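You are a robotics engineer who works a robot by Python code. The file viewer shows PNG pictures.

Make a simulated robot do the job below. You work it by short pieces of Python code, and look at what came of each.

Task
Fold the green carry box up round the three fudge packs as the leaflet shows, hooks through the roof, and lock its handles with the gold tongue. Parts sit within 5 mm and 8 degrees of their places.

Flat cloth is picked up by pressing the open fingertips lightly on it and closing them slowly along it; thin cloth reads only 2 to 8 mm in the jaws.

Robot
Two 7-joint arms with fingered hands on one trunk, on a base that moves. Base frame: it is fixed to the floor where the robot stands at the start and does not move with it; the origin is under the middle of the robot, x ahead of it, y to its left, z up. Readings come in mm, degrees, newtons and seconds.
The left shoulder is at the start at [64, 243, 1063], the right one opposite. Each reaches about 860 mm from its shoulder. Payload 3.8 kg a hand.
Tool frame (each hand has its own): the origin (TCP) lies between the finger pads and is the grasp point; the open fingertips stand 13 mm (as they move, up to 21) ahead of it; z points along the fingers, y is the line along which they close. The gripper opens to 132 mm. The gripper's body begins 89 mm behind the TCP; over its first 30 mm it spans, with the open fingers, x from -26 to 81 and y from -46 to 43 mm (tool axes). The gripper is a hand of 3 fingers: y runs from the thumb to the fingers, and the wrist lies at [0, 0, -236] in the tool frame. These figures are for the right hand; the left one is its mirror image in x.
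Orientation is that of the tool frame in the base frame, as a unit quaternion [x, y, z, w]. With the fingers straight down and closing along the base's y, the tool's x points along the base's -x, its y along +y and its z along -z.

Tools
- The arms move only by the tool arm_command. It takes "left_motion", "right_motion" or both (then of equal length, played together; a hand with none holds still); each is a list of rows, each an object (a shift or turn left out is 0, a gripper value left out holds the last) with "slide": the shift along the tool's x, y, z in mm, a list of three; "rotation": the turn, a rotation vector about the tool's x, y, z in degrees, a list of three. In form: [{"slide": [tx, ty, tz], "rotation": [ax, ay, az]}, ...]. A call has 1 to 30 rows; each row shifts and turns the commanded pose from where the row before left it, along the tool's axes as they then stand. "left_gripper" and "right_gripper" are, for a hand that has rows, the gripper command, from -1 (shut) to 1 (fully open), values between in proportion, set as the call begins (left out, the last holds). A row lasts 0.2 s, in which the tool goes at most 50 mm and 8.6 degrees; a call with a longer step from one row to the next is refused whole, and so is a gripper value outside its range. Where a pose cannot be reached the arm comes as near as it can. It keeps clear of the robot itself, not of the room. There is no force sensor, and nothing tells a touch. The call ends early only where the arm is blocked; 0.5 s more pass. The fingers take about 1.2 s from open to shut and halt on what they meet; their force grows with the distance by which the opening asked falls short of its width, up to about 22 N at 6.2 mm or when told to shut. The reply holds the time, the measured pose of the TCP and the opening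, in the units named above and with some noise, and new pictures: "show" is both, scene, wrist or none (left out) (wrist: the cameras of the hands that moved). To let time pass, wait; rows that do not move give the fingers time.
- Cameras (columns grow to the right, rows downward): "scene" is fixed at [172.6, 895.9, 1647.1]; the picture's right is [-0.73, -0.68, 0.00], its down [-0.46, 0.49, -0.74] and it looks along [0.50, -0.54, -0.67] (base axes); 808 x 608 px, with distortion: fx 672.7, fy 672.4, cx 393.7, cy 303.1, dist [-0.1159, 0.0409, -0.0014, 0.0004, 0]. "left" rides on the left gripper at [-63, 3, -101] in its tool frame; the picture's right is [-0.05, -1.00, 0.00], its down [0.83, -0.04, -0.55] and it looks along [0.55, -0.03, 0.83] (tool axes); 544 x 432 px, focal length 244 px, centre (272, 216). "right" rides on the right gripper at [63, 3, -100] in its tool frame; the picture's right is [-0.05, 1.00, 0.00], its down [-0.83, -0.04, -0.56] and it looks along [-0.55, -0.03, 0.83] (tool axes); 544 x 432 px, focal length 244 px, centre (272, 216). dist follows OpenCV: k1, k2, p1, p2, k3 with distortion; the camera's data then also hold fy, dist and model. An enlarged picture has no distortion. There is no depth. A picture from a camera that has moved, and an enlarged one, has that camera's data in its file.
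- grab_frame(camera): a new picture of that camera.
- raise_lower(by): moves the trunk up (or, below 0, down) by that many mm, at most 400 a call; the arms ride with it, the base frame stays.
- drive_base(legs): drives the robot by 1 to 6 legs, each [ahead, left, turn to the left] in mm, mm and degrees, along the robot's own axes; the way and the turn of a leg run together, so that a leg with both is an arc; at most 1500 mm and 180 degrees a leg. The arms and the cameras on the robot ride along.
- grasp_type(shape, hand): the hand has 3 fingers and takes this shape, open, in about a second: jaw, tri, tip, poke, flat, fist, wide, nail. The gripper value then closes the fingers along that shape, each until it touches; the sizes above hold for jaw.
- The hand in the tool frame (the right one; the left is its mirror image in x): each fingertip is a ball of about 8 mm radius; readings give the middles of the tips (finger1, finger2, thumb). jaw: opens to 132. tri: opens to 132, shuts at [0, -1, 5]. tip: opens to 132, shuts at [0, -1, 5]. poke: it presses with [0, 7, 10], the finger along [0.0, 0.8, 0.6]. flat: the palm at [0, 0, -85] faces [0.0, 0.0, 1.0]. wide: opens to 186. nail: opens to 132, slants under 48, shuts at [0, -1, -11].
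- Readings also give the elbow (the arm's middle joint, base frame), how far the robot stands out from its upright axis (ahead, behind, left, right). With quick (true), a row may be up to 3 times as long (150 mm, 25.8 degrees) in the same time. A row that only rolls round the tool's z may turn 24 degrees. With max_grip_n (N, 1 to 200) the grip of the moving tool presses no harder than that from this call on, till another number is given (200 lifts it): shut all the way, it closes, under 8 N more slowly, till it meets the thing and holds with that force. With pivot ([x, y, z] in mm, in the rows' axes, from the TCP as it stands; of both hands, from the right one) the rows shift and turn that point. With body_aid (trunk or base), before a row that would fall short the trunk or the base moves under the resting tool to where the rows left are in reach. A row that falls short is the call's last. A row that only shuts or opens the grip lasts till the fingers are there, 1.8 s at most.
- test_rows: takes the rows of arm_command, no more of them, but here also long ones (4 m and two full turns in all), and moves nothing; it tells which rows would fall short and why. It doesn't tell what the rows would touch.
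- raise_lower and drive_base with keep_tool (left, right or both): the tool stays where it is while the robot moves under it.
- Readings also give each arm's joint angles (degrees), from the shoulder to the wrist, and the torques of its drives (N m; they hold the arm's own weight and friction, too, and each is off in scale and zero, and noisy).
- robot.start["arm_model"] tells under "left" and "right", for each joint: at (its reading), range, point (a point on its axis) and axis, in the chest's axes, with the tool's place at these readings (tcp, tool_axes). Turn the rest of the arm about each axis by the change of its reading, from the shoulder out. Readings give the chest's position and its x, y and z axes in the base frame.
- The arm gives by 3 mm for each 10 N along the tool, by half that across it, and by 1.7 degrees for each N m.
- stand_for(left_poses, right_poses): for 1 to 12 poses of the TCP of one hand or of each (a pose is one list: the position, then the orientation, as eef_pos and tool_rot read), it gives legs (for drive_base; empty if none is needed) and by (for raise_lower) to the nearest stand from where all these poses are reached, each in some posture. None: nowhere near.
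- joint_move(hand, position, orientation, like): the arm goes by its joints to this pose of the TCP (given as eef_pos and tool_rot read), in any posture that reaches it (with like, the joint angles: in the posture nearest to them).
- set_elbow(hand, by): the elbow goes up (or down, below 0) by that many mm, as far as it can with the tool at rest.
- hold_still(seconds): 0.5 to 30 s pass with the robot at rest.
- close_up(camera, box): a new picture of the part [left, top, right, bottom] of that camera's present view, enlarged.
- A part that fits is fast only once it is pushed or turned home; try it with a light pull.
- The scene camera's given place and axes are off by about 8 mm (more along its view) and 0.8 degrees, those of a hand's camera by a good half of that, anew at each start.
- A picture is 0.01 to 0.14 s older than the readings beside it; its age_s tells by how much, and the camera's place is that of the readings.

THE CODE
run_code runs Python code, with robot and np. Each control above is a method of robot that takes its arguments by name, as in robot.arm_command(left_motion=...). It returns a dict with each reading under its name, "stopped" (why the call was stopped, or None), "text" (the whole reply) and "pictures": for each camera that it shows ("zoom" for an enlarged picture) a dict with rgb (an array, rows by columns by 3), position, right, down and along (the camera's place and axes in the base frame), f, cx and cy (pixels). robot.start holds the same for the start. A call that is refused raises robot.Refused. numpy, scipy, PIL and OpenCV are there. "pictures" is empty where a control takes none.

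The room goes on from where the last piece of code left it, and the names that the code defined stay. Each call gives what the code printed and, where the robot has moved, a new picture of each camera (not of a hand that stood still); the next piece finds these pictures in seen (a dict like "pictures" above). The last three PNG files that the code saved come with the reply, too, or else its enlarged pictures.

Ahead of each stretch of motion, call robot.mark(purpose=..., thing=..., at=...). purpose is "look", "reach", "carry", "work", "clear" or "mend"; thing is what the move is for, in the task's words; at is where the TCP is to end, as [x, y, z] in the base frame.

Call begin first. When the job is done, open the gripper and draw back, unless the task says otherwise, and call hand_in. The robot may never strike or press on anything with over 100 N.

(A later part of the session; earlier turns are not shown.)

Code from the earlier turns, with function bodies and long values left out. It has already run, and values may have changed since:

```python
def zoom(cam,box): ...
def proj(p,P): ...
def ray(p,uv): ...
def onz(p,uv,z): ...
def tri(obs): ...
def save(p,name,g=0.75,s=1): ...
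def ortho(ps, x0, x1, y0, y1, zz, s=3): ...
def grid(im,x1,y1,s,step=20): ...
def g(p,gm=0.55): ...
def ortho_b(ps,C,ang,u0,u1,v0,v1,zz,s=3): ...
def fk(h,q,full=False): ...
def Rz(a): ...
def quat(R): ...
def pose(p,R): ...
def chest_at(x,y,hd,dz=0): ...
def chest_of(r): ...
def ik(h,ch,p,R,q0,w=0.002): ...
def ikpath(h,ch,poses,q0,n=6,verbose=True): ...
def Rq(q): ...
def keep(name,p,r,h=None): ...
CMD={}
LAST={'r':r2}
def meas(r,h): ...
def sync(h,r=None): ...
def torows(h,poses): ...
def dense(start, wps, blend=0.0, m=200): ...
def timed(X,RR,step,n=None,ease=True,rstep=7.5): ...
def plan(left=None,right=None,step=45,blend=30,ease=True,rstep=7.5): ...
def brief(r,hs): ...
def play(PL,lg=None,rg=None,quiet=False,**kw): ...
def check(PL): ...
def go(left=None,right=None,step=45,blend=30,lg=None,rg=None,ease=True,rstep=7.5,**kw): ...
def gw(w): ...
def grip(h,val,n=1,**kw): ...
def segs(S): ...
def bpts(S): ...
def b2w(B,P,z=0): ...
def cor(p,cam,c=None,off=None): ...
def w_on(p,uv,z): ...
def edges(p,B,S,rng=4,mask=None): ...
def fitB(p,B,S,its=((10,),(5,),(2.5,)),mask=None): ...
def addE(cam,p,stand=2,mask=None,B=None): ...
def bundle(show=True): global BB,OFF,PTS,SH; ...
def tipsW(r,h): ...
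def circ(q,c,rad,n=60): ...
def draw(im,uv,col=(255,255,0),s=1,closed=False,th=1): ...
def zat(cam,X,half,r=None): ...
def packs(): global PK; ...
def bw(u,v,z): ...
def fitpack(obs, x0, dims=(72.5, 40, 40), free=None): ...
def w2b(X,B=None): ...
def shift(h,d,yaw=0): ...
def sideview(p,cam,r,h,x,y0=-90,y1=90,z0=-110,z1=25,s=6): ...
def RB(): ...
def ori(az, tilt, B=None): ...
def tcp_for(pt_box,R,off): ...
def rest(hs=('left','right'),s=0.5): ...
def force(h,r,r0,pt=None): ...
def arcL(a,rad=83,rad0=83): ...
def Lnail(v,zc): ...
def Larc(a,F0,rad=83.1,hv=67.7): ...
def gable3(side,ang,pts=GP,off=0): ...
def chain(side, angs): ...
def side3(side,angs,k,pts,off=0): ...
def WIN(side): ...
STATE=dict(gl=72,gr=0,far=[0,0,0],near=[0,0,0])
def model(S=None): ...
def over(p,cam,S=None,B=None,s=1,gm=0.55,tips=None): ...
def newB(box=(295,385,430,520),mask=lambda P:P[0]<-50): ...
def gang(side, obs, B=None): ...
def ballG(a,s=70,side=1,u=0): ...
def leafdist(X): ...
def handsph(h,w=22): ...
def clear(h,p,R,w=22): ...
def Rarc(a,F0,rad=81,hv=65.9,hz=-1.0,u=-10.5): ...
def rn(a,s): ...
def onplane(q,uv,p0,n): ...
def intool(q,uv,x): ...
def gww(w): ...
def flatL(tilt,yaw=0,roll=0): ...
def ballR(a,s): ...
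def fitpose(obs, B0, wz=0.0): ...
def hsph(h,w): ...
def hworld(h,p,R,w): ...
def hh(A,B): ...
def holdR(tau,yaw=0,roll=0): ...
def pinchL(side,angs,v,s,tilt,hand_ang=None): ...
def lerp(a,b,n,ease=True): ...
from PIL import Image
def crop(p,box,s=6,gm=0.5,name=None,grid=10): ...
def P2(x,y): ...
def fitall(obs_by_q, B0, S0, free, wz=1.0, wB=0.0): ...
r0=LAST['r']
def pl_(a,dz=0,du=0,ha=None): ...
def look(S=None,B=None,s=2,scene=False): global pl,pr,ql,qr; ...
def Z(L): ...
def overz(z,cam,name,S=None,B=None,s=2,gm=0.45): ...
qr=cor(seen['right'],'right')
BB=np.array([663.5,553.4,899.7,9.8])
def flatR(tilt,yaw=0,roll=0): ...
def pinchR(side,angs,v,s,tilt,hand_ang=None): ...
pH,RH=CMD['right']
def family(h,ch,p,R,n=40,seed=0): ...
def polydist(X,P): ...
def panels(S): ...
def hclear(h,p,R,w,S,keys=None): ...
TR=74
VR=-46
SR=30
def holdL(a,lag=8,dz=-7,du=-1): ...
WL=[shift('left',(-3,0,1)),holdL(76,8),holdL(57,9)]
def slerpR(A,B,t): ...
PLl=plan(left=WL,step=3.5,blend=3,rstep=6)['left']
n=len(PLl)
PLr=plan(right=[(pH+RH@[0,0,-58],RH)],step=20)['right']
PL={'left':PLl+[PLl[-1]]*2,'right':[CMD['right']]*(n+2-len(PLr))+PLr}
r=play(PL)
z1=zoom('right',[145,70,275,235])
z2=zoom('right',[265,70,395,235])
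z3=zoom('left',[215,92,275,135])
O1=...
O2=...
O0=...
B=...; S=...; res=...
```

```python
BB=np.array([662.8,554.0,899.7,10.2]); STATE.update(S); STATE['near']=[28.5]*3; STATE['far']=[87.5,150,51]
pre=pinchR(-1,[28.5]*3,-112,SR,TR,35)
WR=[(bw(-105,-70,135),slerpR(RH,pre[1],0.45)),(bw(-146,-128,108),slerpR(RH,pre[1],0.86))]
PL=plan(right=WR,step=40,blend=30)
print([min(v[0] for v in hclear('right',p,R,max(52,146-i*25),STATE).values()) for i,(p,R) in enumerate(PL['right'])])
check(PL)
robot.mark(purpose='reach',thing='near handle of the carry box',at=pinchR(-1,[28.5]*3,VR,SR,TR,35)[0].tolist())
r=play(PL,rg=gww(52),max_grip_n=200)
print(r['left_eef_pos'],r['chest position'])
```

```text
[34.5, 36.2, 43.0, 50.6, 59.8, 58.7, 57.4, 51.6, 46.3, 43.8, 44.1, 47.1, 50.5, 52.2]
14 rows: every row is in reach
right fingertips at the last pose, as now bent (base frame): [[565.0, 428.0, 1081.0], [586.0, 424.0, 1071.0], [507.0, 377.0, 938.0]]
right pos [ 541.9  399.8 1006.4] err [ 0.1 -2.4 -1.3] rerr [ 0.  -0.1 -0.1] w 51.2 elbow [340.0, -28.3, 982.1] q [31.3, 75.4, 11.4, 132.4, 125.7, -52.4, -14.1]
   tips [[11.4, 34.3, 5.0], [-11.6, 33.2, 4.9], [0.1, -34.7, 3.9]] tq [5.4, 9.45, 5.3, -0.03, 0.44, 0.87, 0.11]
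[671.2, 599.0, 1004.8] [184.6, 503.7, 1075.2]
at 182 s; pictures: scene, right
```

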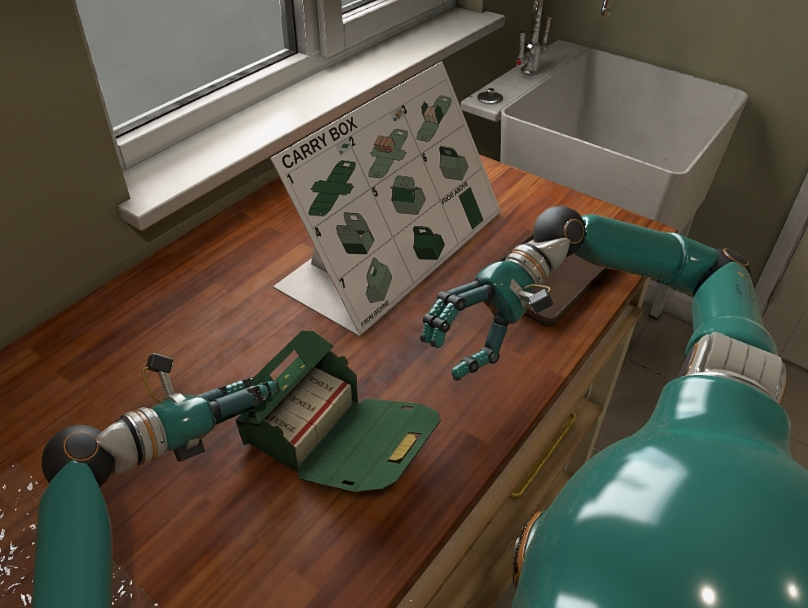

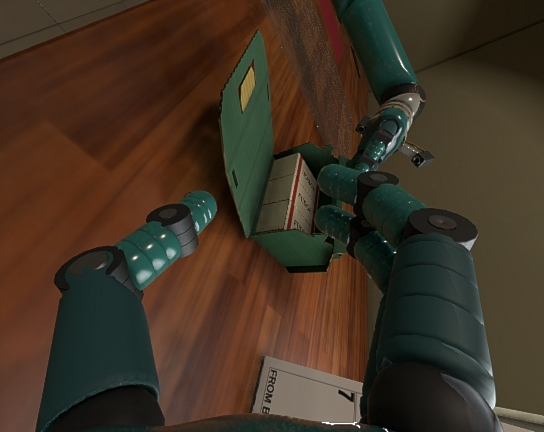

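```python
look(); Image.fromarray(over(seen['scene'],'scene',s=2)[500:1100,300:1100]).save('s.png')
```

```text
at 182 s; pictures: r.png, l.png, s.png
```

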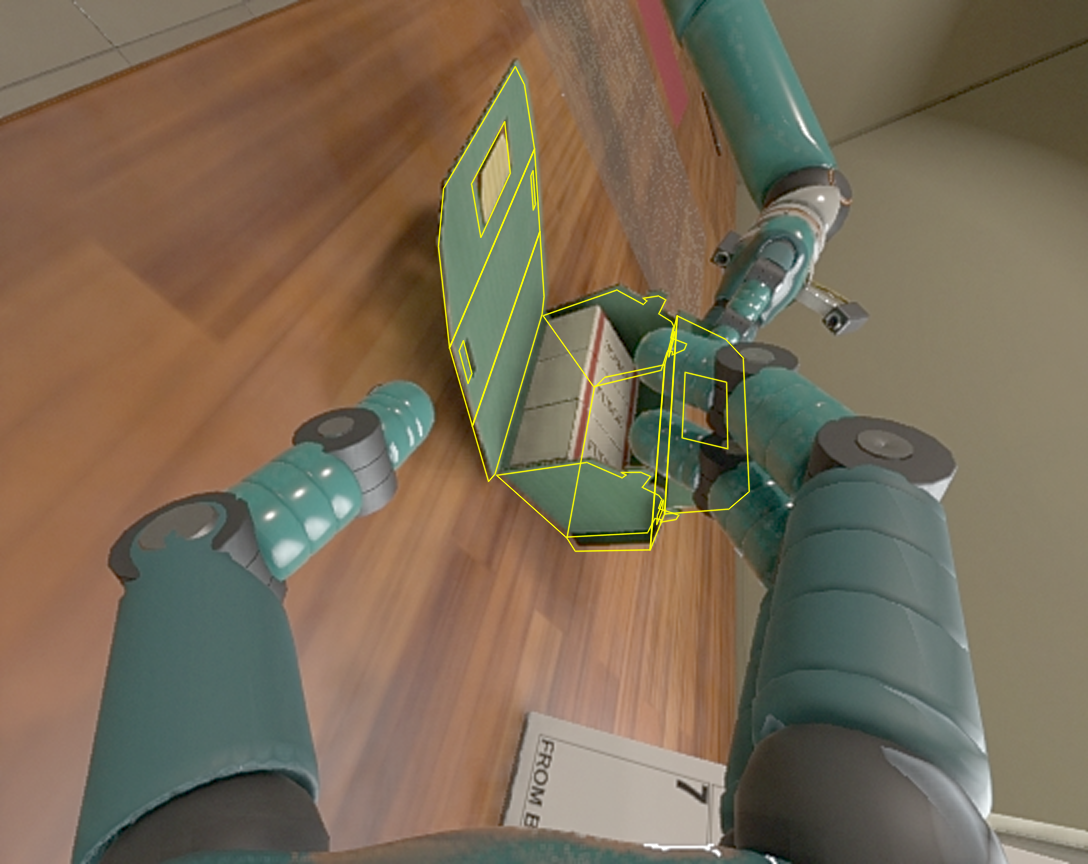

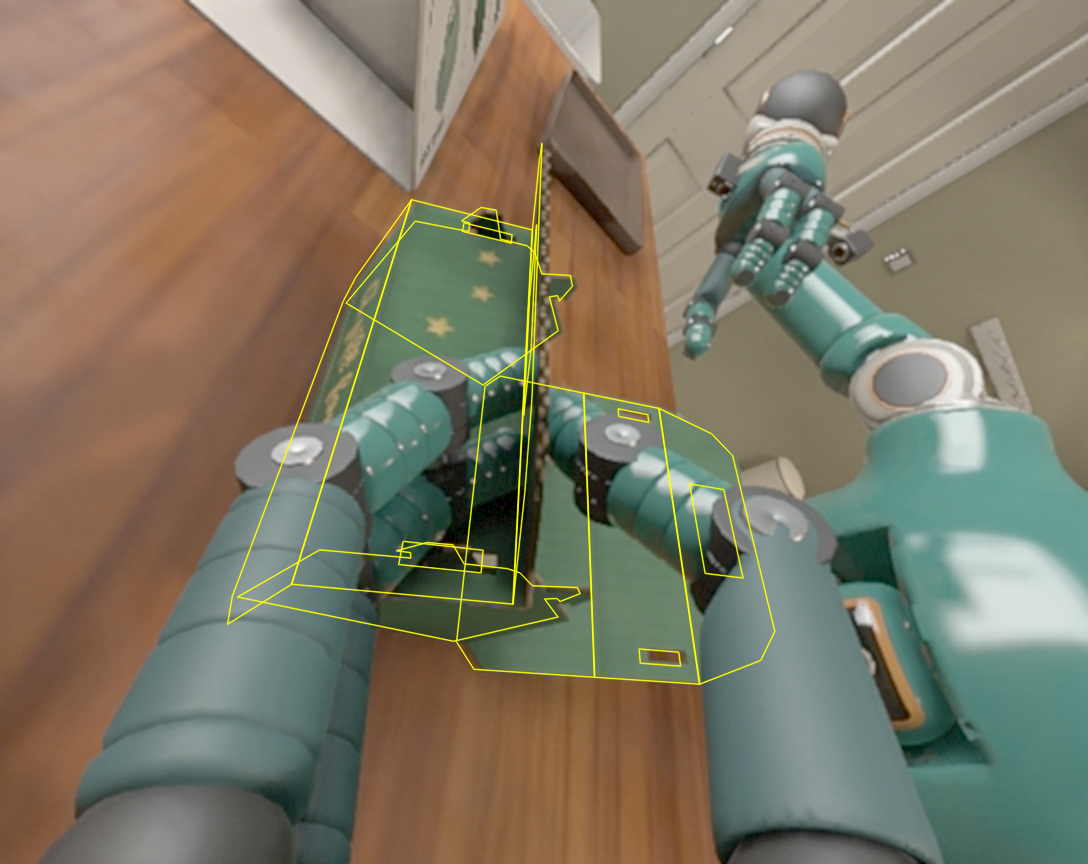

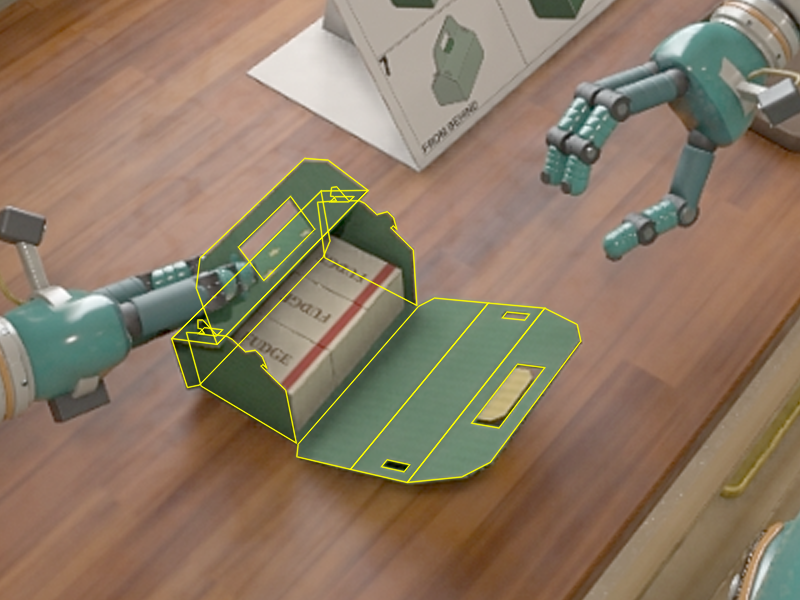

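```python
a0=[28.7]*3
pre=pinchR(-1,a0,-98,SR,TR,33); pin=pinchR(-1,a0,VR,SR,TR,33)
PL=plan(right=[pre,pin],step=25,blend=18)
print([min(v[0] for v in hclear('right',p,R,52,STATE).values()) for i,(p,R) in enumerate(PL['right'])])
print([round((hworld('right',*p,52)[:,2]-hworld('right',*p,52)[:,3]).min()-898) for p in PL['right']])
t=check(PL)
if 'every row' in t:
    r=play(PL); rR0=r
    look()
```

```text
[44.5, 35.3, 31.5, 25.2, 25.2, 25.2]
[56, 35, 20, 19, 19, 19]
6 rows: every row is in reach
right fingertips at the last pose, as now bent (base frame): [[515.0, 483.0, 1001.0], [535.0, 480.0, 988.0], [488.0, 474.0, 937.0]]
right pos [506.8 473.5 966.1] err [-0.1 -1.3 -1.1] rerr [ 0.  -0.  -0.2] w 51.2 elbow [344.7, -5.0, 921.0] q [32.1, 66.3, -7.5, 140.9, 112.2, -34.0, -7.7]
   tips [[11.4, 34.3, 5.0], [-11.6, 33.2, 4.9], [0.1, -34.7, 3.9]] tq [5.53, 7.69, 4.33, 1.88, 0.36, 0.87, 0.05]
at 183 s; pictures: scene, right, r.png, l.png
```

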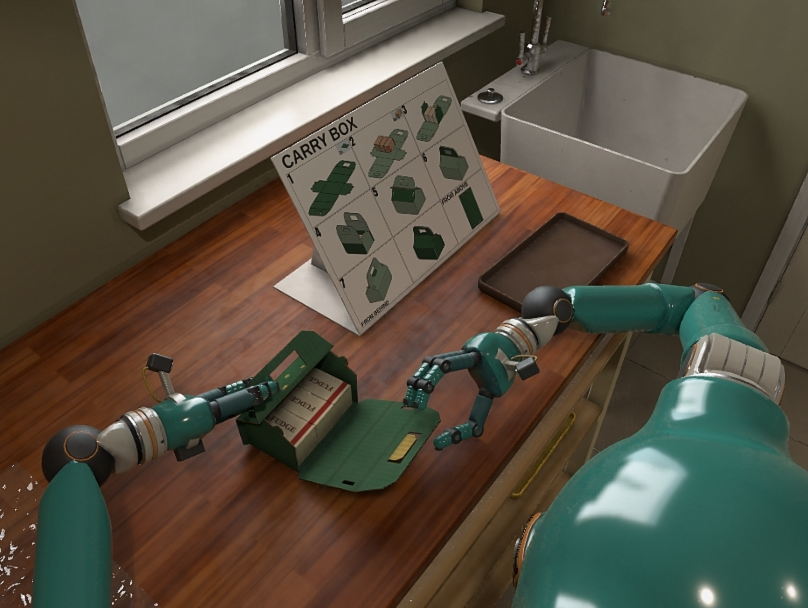

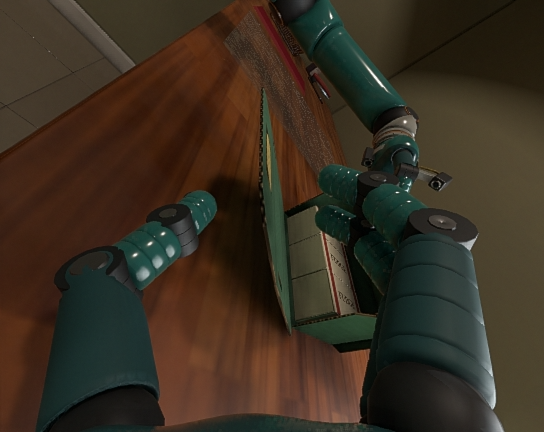

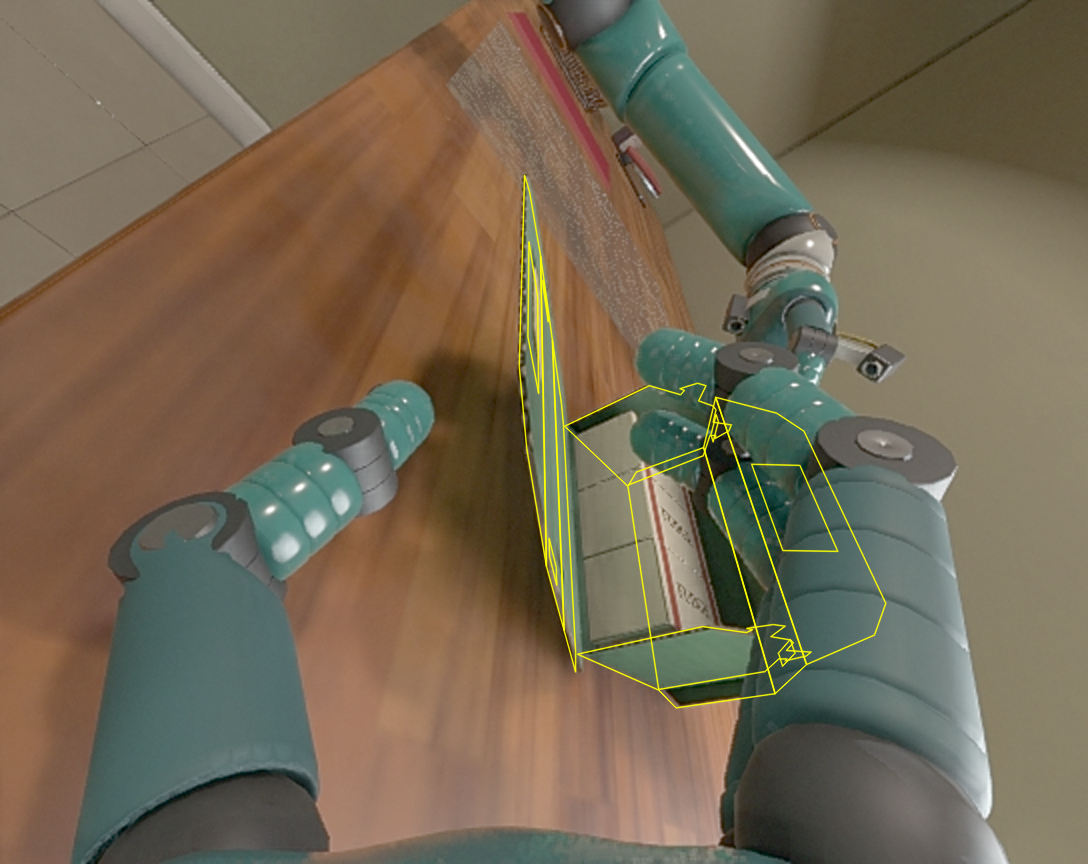

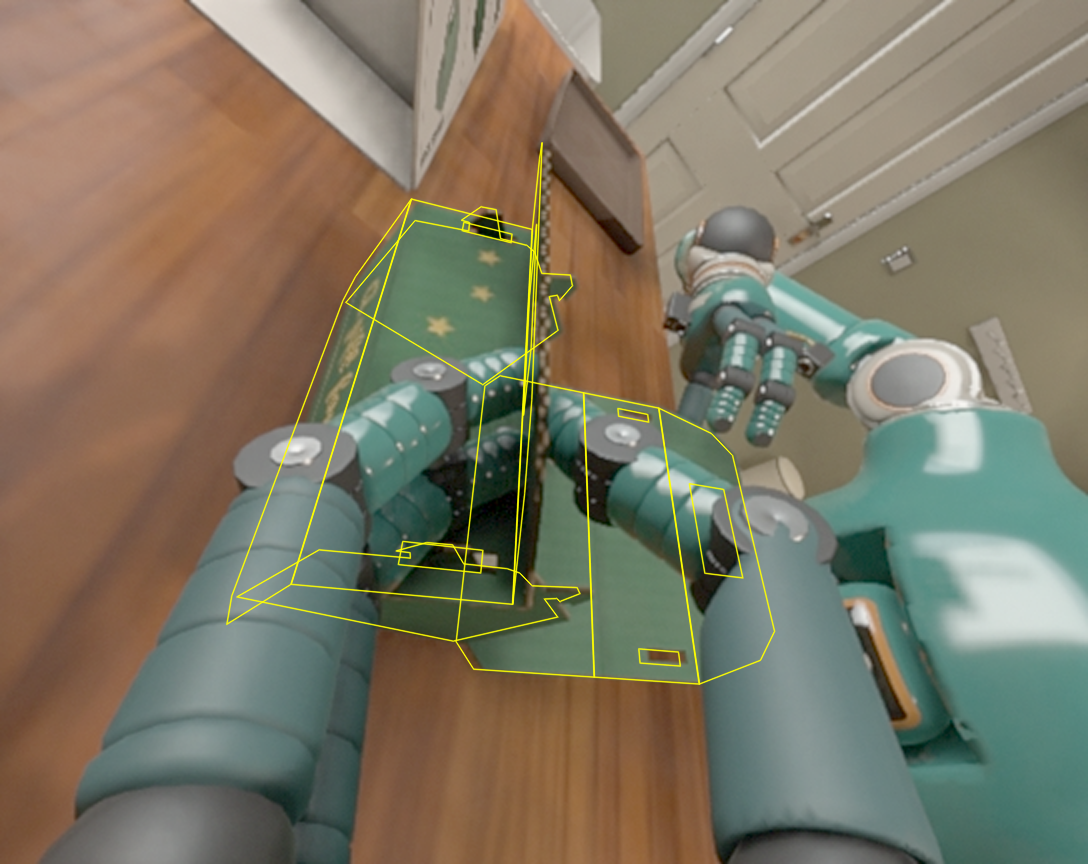

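```python
robot.mark(purpose='reach',thing='near handle of the carry box',at=CMD['right'][0].tolist())
r=grip('right',-1); rR0=r
p,R=meas(r,'right'); pp=w2b(p+R@[0,0,4.5]); P,d=chain(-1,a0)[2]; x=np.array([-pp[0],pp[2]]); print('pinch v',pp[1],'s',(x-P)@d,'n',(x-P)@[d[1],-d[0]])
def pr_(a,ha,dz=0,du=0):
    p,R=pinchR(-1,a,VR,SR,TR,ha); return (p+RB()@[du,0,dz],R)
W=[pr_([a]*3,ha,-0.5) for a,ha in ((38,41),(48,50),(58,59),(68,68),(78,76))]+[pr_([86,86,80],78,-1.5)]
PL=plan(right=W,step=16,blend=10); t=check(PL)
ikpath('right',chest_of(r),W[1::2]+[pr_([90,108,78],72),pr_([86,151,56],47)],r['right_joint angles'])
if 'every row' in t:
    robot.mark(purpose='work',thing='near wall of the carry box',at=W[-1][0].tolist())
    r=play(PL); STATE['near']=[86,86,80]; look(); print(r['left_eef_pos'],force('left',r,r0))
```

```text
right pos [506.7 473.4 966. ] err [-0.2 -1.4 -1.2] rerr [-0.  -0.1 -0.3] w 0.0 elbow [344.7, -5.0, 921.0] q [32.0, 66.3, -7.5, 140.9, 112.2, -34.0, -7.7]
   tips [[12.5, 6.8, 5.7], [-12.4, 7.9, 4.8], [0.7, -7.0, 4.0]] tq [5.66, 7.42, 4.15, 1.76, 0.46, 0.84, 0.12]
pinch v -47.36297748292355 s 29.81505581062787 n 1.2561449846090431
11 rows: every row is in reach
right fingertips at the last pose, as now bent (base frame): [[619.0, 501.0, 1050.0], [626.0, 496.0, 1028.0], [609.0, 495.0, 1036.0]]
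right [ 536.  480. 1004.] q [ 47.  71. -12. 135. 120. -38.  12.] err 0.0 max 0.0 elbow [395.   0. 964.]
right [ 577.1  487.5 1030.1] q [ 63.  70. -19. 123. 127. -47.  26.] err 0.0 max 0.0 elbow [442.  23. 987.]
right [ 616.5  494.5 1038.7] q [ 71.  67. -25. 112. 131. -54.  32.] err 0.0 max 0.0 elbow [472.  49. 993.]
right [ 638.4  498.5 1037.7] q [ 72.  64. -25. 108. 128. -54.  26.] err 0.0 max 0.0 elbow [480.  59. 987.]
right [ 651.6  500.8 1009.3] q [ 64.  59. -20. 110. 120. -49.   2.] err 0.0 max 0.0 elbow [464.  62. 945.]
right pos [ 615.8  493.  1040.5] err [-0.7 -1.5  1.8] rerr [ 0.5  0.1 -0.1] w 0.0 elbow [470.6, 46.2, 994.7] q [71.0, 66.8, -24.8, 111.7, 131.2, -53.2, 31.0]
   tips [[12.5, 6.8, 5.7], [-12.2, 5.8, 4.9], [-0.2, -6.9, 3.2]] tq [10.5, 8.61, 4.97, -0.6, -0.13, 0.31, 0.01]
[669.2, 598.7, 1004.2] [ 1.8 -2.1  6. ]
at 188 s; pictures: scene, right, r.png, l.png
```

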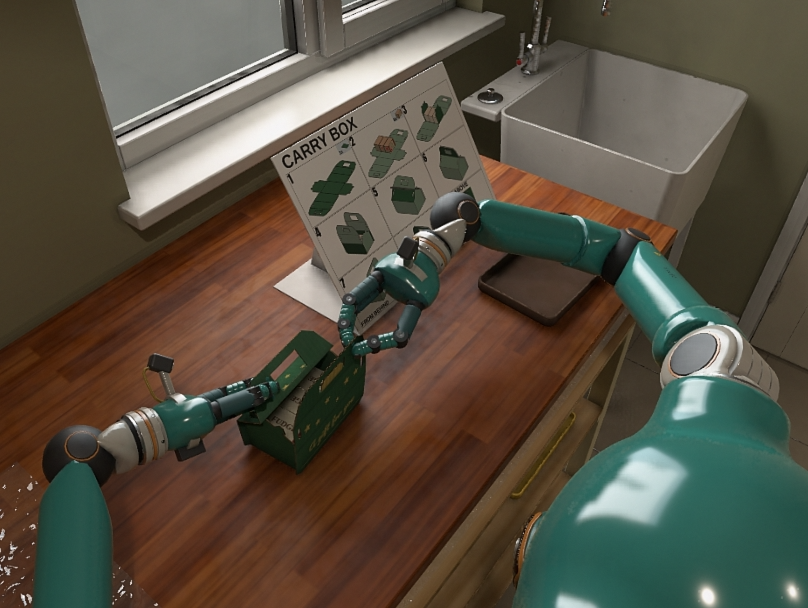

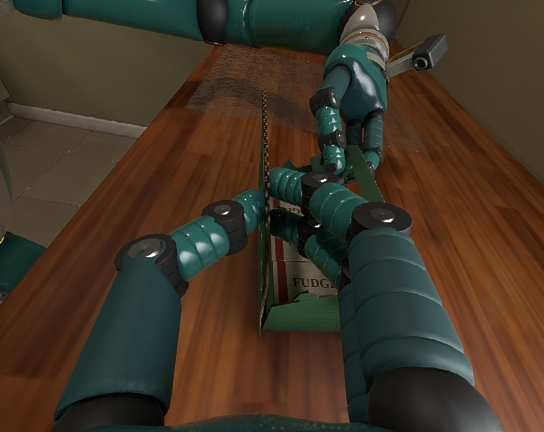

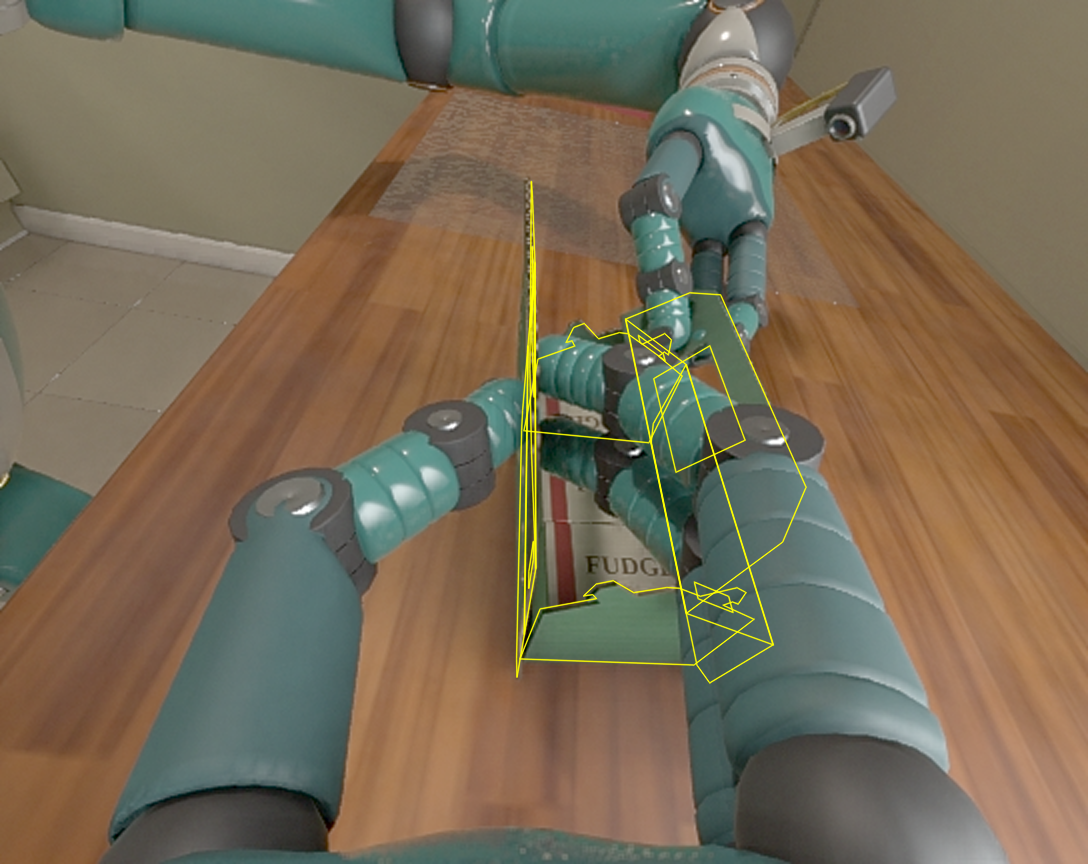

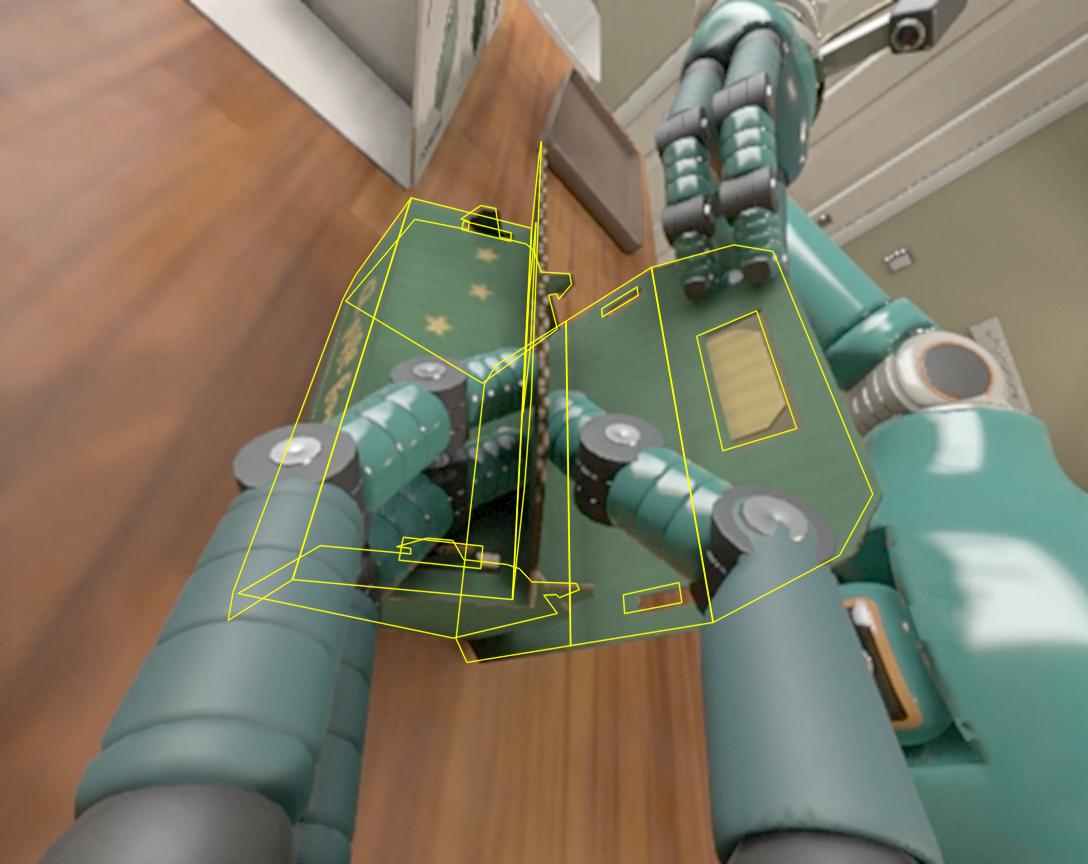

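```python
robot.mark(purpose='work',thing='near roof of the carry box',at=pr_([88,120,72],65,-7)[0].tolist())
r=robot.set_elbow(hand='right',by=60); LAST['r']=r; brief(r,['right']); rR0=r
W=[pr_([90,94,80],77,-2.5),pr_([90,107,78],72,-5),pr_([88,120,72],65,-7.5)]
ikpath('right',chest_of(r),W[1:]+[pr_([86,151,56],47)],r['right_joint angles'])
for a,ha in (([88,120,72],65),([87,128,66],59),([87,135,61],54),([86,143,58],50),([86,151,56],48)):
    S=dict(STATE); S['near']=a
    print(a,hclear('right',*pr_(a,ha),2,S,['gr','farR','farH']),hclear('left',*meas(r,'left'),2,S,['nearH']))
```

```text
right pos [ 615.5  492.9 1040.5] err [-1.  -1.6  1.8] rerr [ 0.1 -0.3 -0.1] w 0.0 elbow [464.6, 31.7, 1054.6] q [81.6, 76.9, -42.2, 112.4, 146.7, -44.9, 18.8]
   tips [[12.5, 6.8, 5.7], [-12.2, 5.8, 4.9], [-0.2, -6.9, 3.2]] tq [9.04, 7.16, 5.3, -1.25, 0.05, 0.47, -0.02]
right [ 637.5  498.3 1033. ] q [ 81.  74. -42. 109. 144. -45.  13.] err 0.0 max 0.0 elbow [ 475.   40. 1043.]
right [ 642.7  499.2 1025. ] q [ 79.  73. -41. 109. 142. -43.   7.] err 0.0 max 0.0 elbow [ 473.   40. 1033.]
right [ 651.6  500.8 1009.3] q [ 72.  70. -36. 111. 137. -39. -10.] err 0.0 max 0.0 elbow [ 465.   39. 1005.]
[88, 120, 72] {'gr': (36.1, 29), 'farR': (35.2, 29), 'farH': (24.6, 24)} {'nearH': (11.2, 36)}
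[87, 128, 66] {'gr': (32.4, 39), 'farR': (30.8, 29), 'farH': (22.1, 24)} {'nearH': (11.4, 37)}
[87, 135, 61] {'gr': (24.9, 39), 'farR': (26.0, 29), 'farH': (19.0, 24)} {'nearH': (11.2, 39)}
[86, 143, 58] {'gr': (17.2, 39), 'farR': (20.3, 29), 'farH': (15.0, 24)} {'nearH': (10.3, 14)}
[86, 151, 56] {'gr': (9.9, 39), 'farR': (13.6, 29), 'farH': (9.4, 24)} {'nearH': (7.2, 14)}
at 189 s; pictures: scene
```

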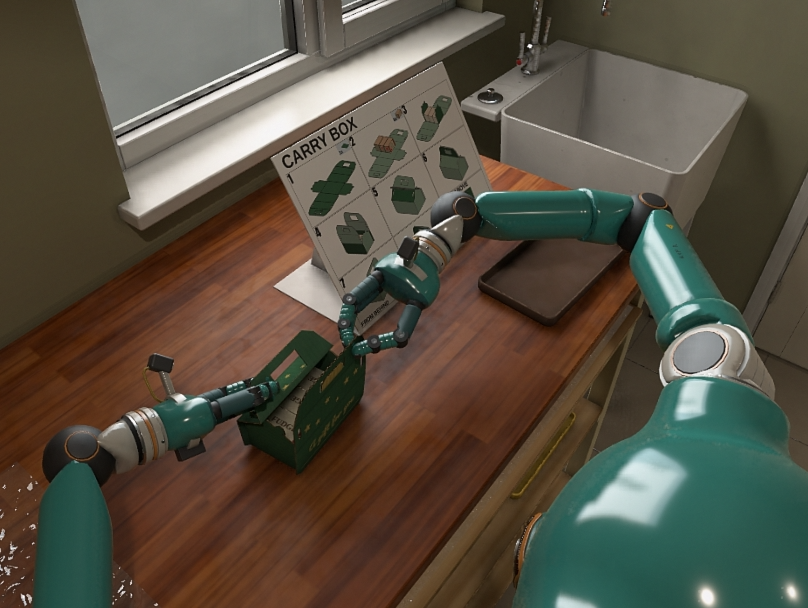

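```python
r=go(left=[shift('left',(-1.5,0,-1))],right=W,step=5,blend=5,rstep=3)
print('L',force('left',r,r0),'R',force('right',r,rR0),w2b(meas(r,'right')[0]))
STATE['near']=[89,116,72]; look()
z3=zoom('left',[215,92,335,175]); save(z3,'c.png',0.45,2)
```

```text
left pos [ 667.6  598.5 1004.5] err [-0.1 -0.4  5.6] rerr [-0.4 -0.2  0.3] w 0.2 elbow [432.1, 972.2, 1018.0] q [83.7, 62.6, -43.0, 88.3, 144.9, -64.8, 64.7]
   tips [[-12.4, 6.1, 5.3], [12.3, 6.9, 3.2], [0.8, -6.7, 3.5]] tq [11.02, 7.07, 4.13, 1.8, -0.29, -0.82, -0.04]
right pos [ 644.2  500.  1029.8] err [1.5 0.8 4.8] rerr [ 0.4 -0.3 -0.3] w 0.0 elbow [469.1, 42.4, 1025.5] q [76.5, 71.6, -37.3, 109.3, 139.2, -44.2, 8.8]
   tips [[12.5, 6.8, 5.7], [-11.1, 6.6, 5.3], [0.9, -6.3, 3.3]] tq [7.27, 8.07, 2.24, -0.01, -0.62, -0.91, 0.02]
L [ 2.9 -2.8  7.1] R [3.3 1.  5.9] [-27.9 -49.9 130.1]
at 192 s; pictures: scene, right, r.png, l.png, c.png
```

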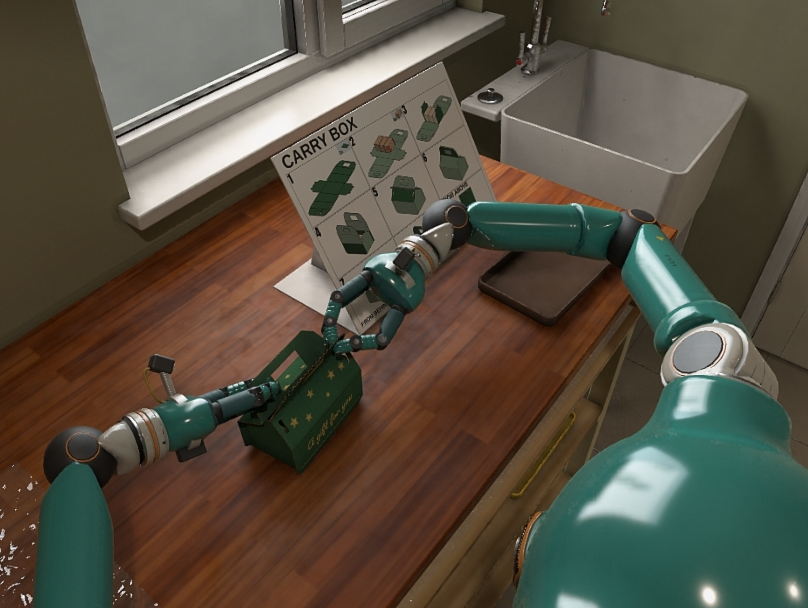

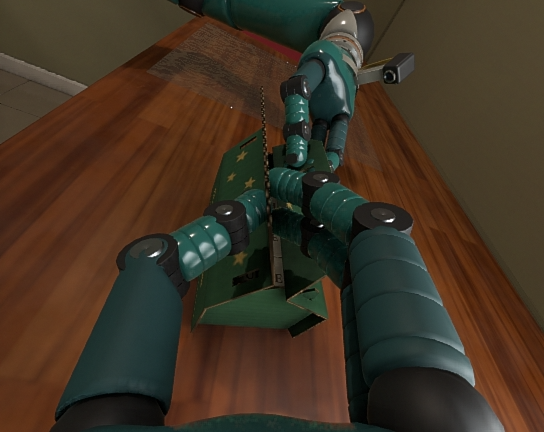

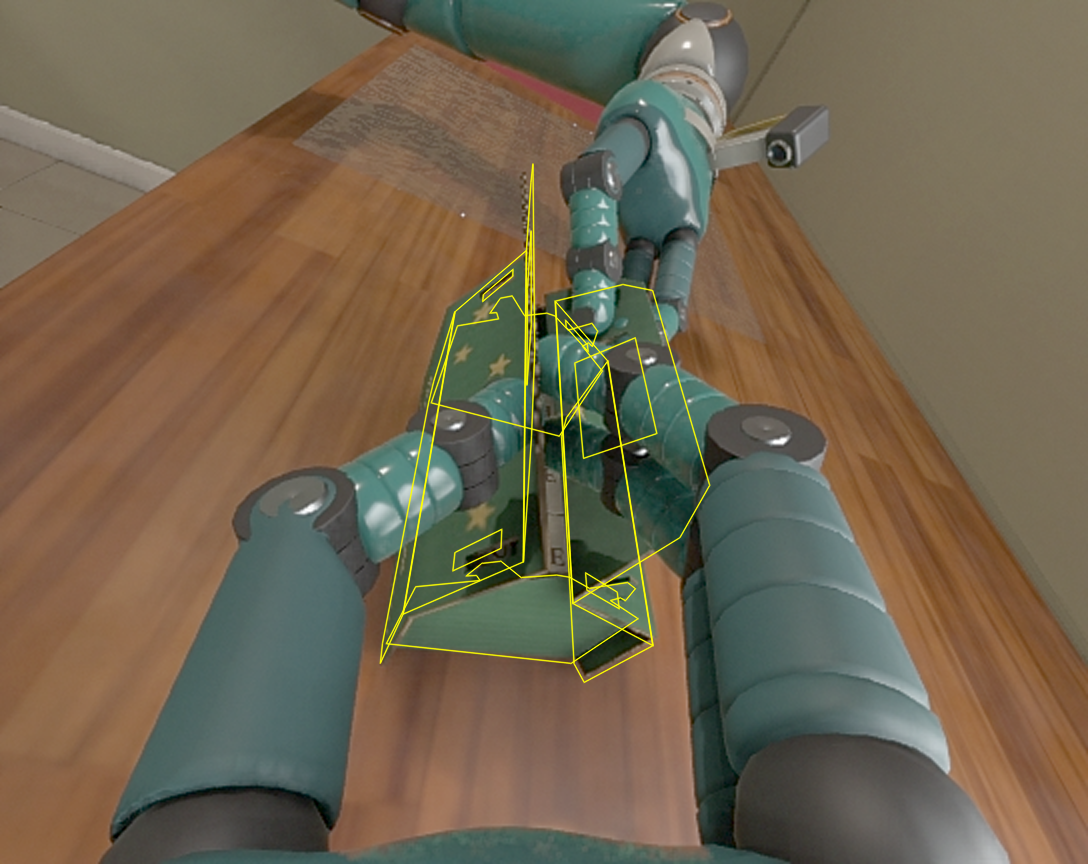

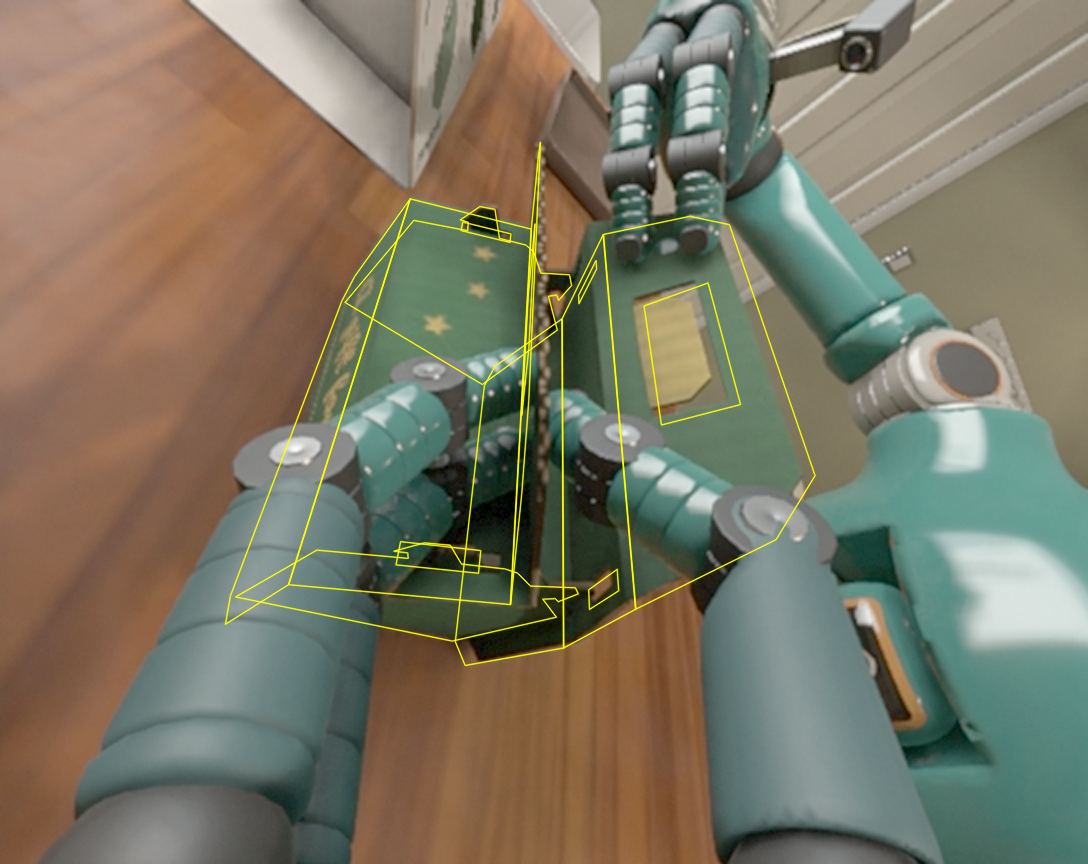

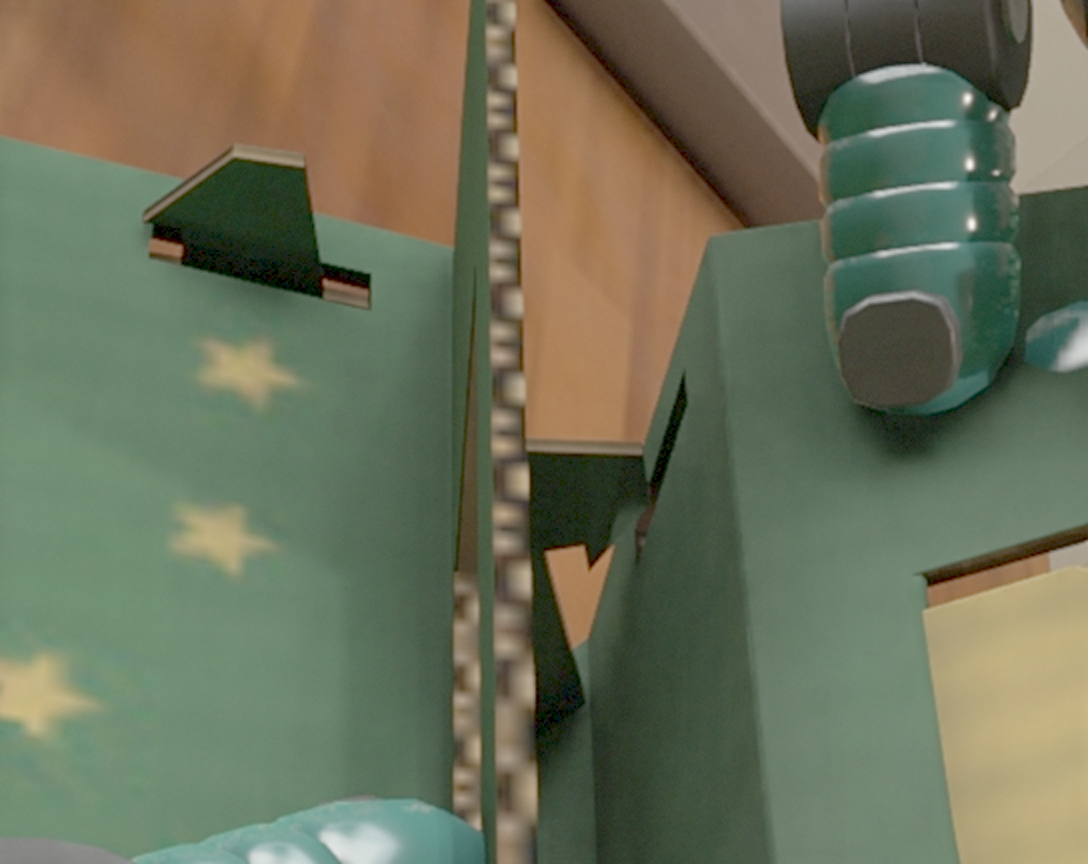

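```python
z1=zoom('right',[215,255,295,315]); z2=zoom('left',[255,270,335,330]); z3=zoom('right',[210,130,280,185])
save(z1,'a.png',0.45,2); save(z2,'b.png',0.45,2); save(z3,'c.png',0.45,2)
```

```text
at 192 s; pictures: a.png, b.png, c.png
```

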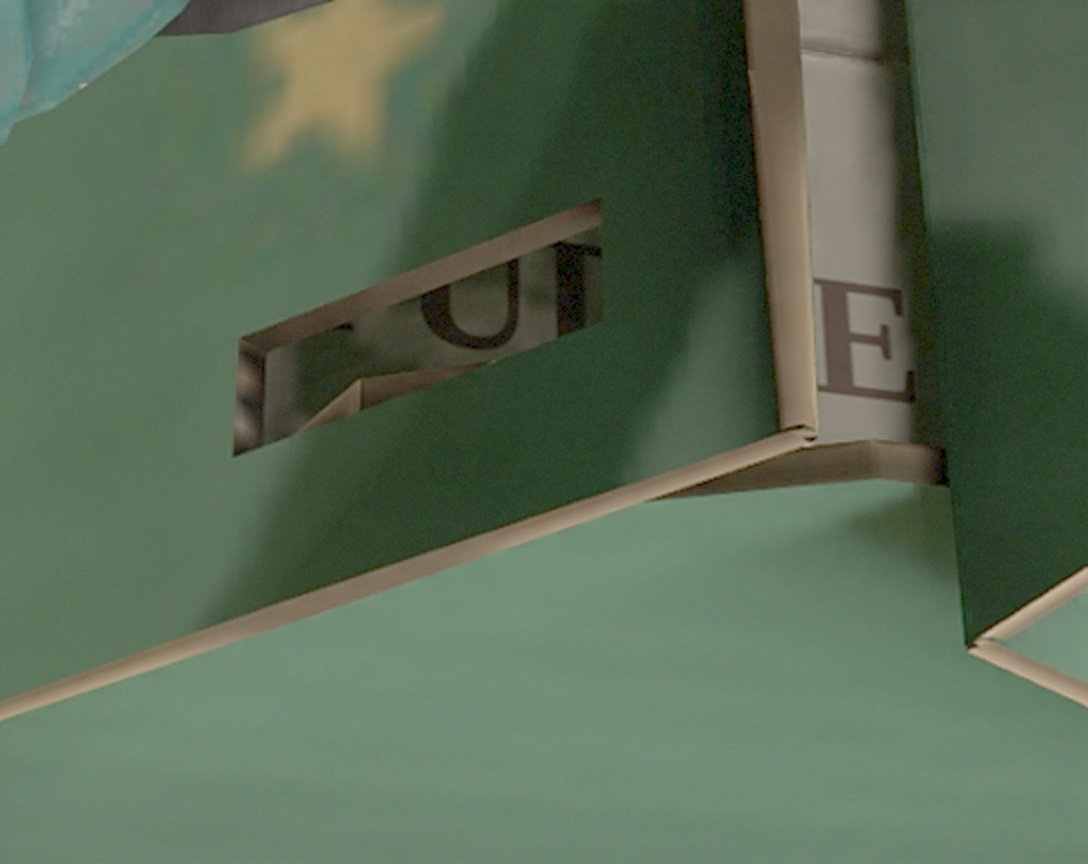

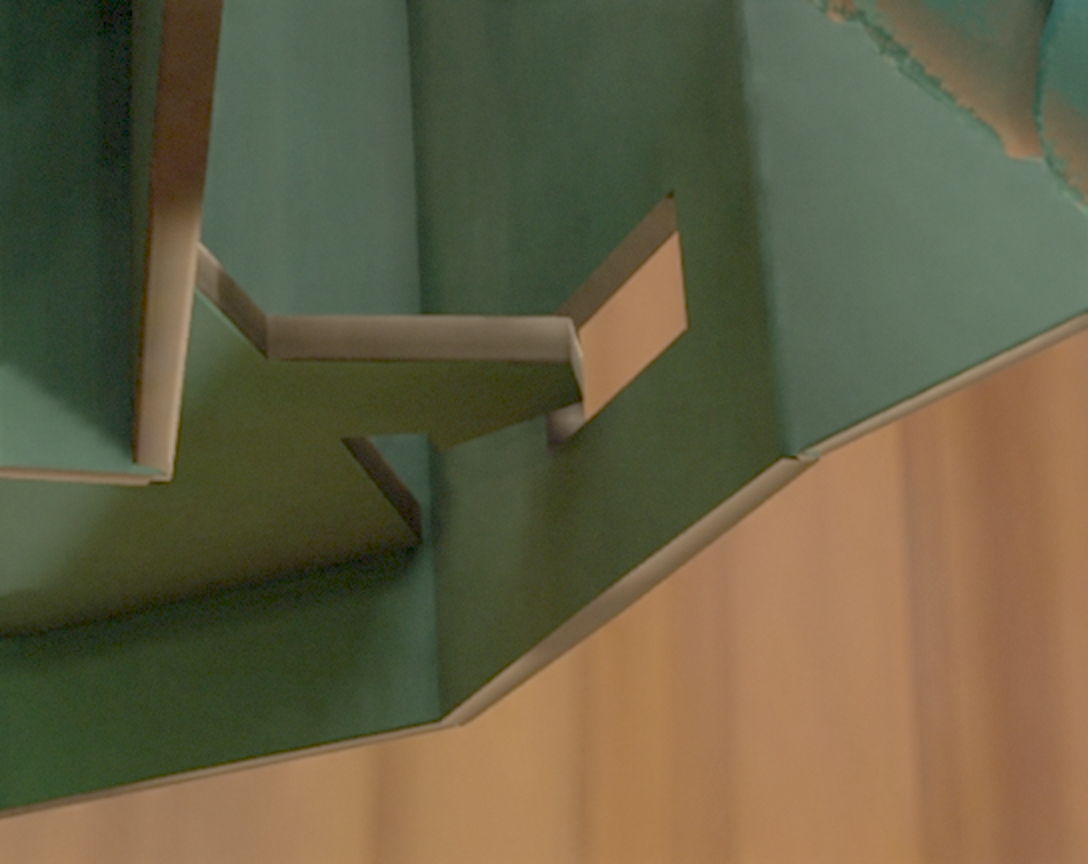

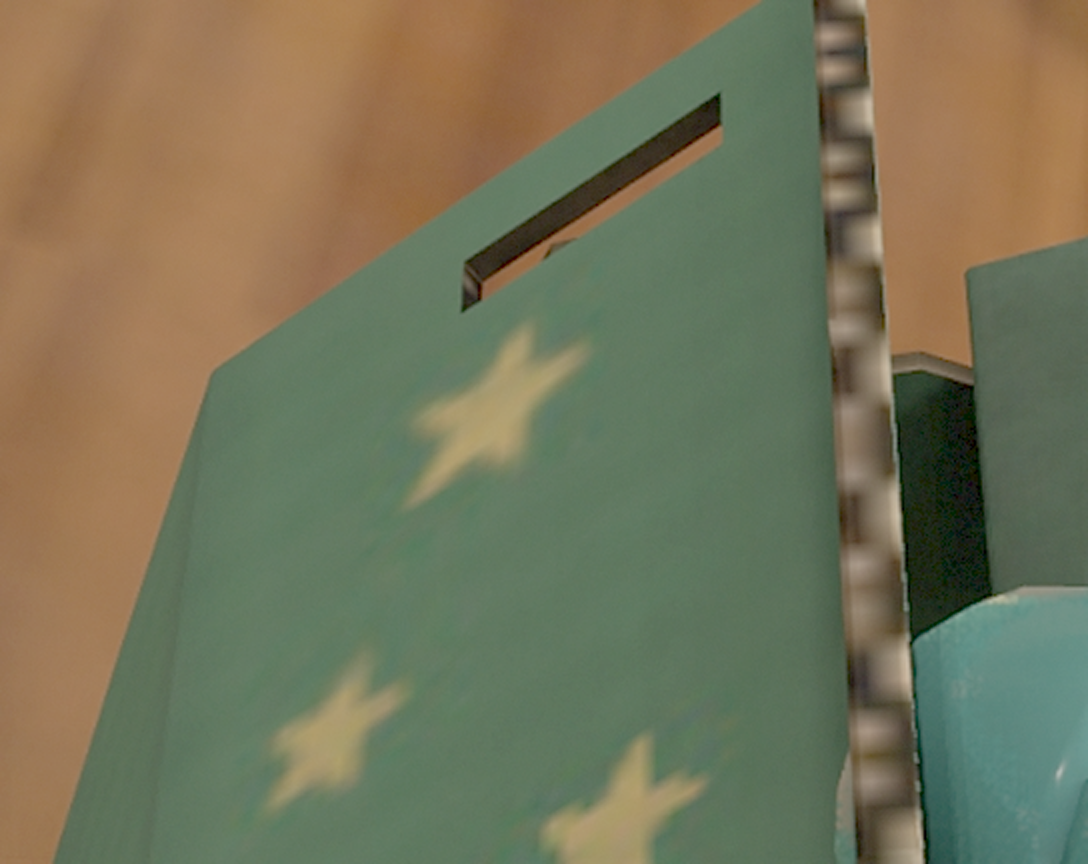

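```python
O1=Z([(('near',1,(-65.6,42.1),.8),(601,199)),(('near',1,(-71.5,42.1),.8),(603,321)),(('near',1,(-71.5,22.1),.8),(233,457)),(('near',1,(-65.6,22.1),.8),(240,338)),(('near',1,(-78.4,50.6),0),(803,436)),(('gr',(-26.4,82.7),-.8),(361,381)),(('gr',(-2.2,83.1),-.8),(872,440)),(('gr',(-2.2,83.1),.8),(872,480)),(('far',1,(-78.4,50.6),0),(978,646))])
O3=Z([(('near',1,(71.5,42.1),.8),(721,92)),(('near',1,(65.6,42.1),.8),(722,141)),(('near',1,(65.6,22.1),.8),(461,312)),(('near',1,(71.5,22.1),.8),(465,262)),(('near',1,(78.4,0),.8),(213,372)),(('far',1,(78.4,50.6),-.8),(966,272)),(('gl',(-2.2,83.1),-.8),(918,372))])
O0=Z([(('gr',(-41.4,0),.8),(388,646)),(('gr',(41.4,0),.8),(575,661)),(('gr',(-41.4,59.3),.8),(404,620))])
STATE['near']=[87,123,74]
B,S,res=fitall([(cor(z1,'right'),O1),(cor(z3,'right'),O3),(qr,O0[:2])],BB,STATE,[('far',0),('near',0),('near',1),('gl',),('gr',)],wz=0.5,wB=0.1); print(B,S,res,(B[:3]-BB[:3])@RB())
O2=Z([(('near',1,(65.6,42.1),-.8),(672,190)),(('near',1,(71.5,22.1),-.8),(550,445)),(('near',1,(78.4,50.6),-.8),(795,456)),(('near',1,(78.4,0),-.8),(441,719)),(('gl',(-12,77.6),.8),(268,360)),(('gl',(-21.5,86),.8),(573,361)),(('gl',(-26.4,82.7),.8),(583,400)),(('gl',(-28.4,72.7),.8),(442,452)),(('gl',(-23.4,71),.8),(343,438)),(('gl',(-41.4,59.3),.8),(420,543)),(('far',1,(78.4,50.6),0),(160,474))])
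B2,S2,res=fitall([(cor(z2,'left'),O2)],BB,STATE,[('far',0),('near',0),('near',1),('gl',)],wz=0.5,wB=0.1); print(B2,S2,res,(B2[:3]-BB[:3])@RB())
```

```text
[661.  553.8 901.1  12.2] {'gl': np.float64(89.03235627714814), 'gr': np.float64(89.33866030748877), 'far': [np.float64(88.41457945809265), 150, 51], 'near': [np.float64(90.23760906461294), np.float64(122.90060022980602), 74]} [ 0.  -0.3  0.1  0.1  0.   0.2  0.  -0.2 -0.2 -0.3  0.4 -0.   0.4  0.1  0.5 -0.2  0.1 -0.4  0.1 -0.1  0.1  0.2  0.1  0.3  0.  -0.1 -0.2  0.1 -0.1
  0.4  0.4 -0.  -0.4  0.8 -1.  -0.4] [-1.8  0.1  1.4]
[658.4 552.2 900.5  12.4] {'gl': np.float64(89.31926224383666), 'gr': np.float64(89.71405006743731), 'far': [np.float64(87.23448854456163), 150, 51], 'near': [np.float64(90.6443959504714), np.float64(123.0199606125426), 74]} [ 0.4  0.   0.2  0.6 -0.5  0.1 -0.3 -0.4  0.1  0.1 -0.3  0.2 -0.   0.1  0.1 -0.2  0.  -0.1 -0.  -0.2  0.  -0.2] [-4.6 -0.9  0.8]
at 192 s; pictures: none, as the robot has not moved
```

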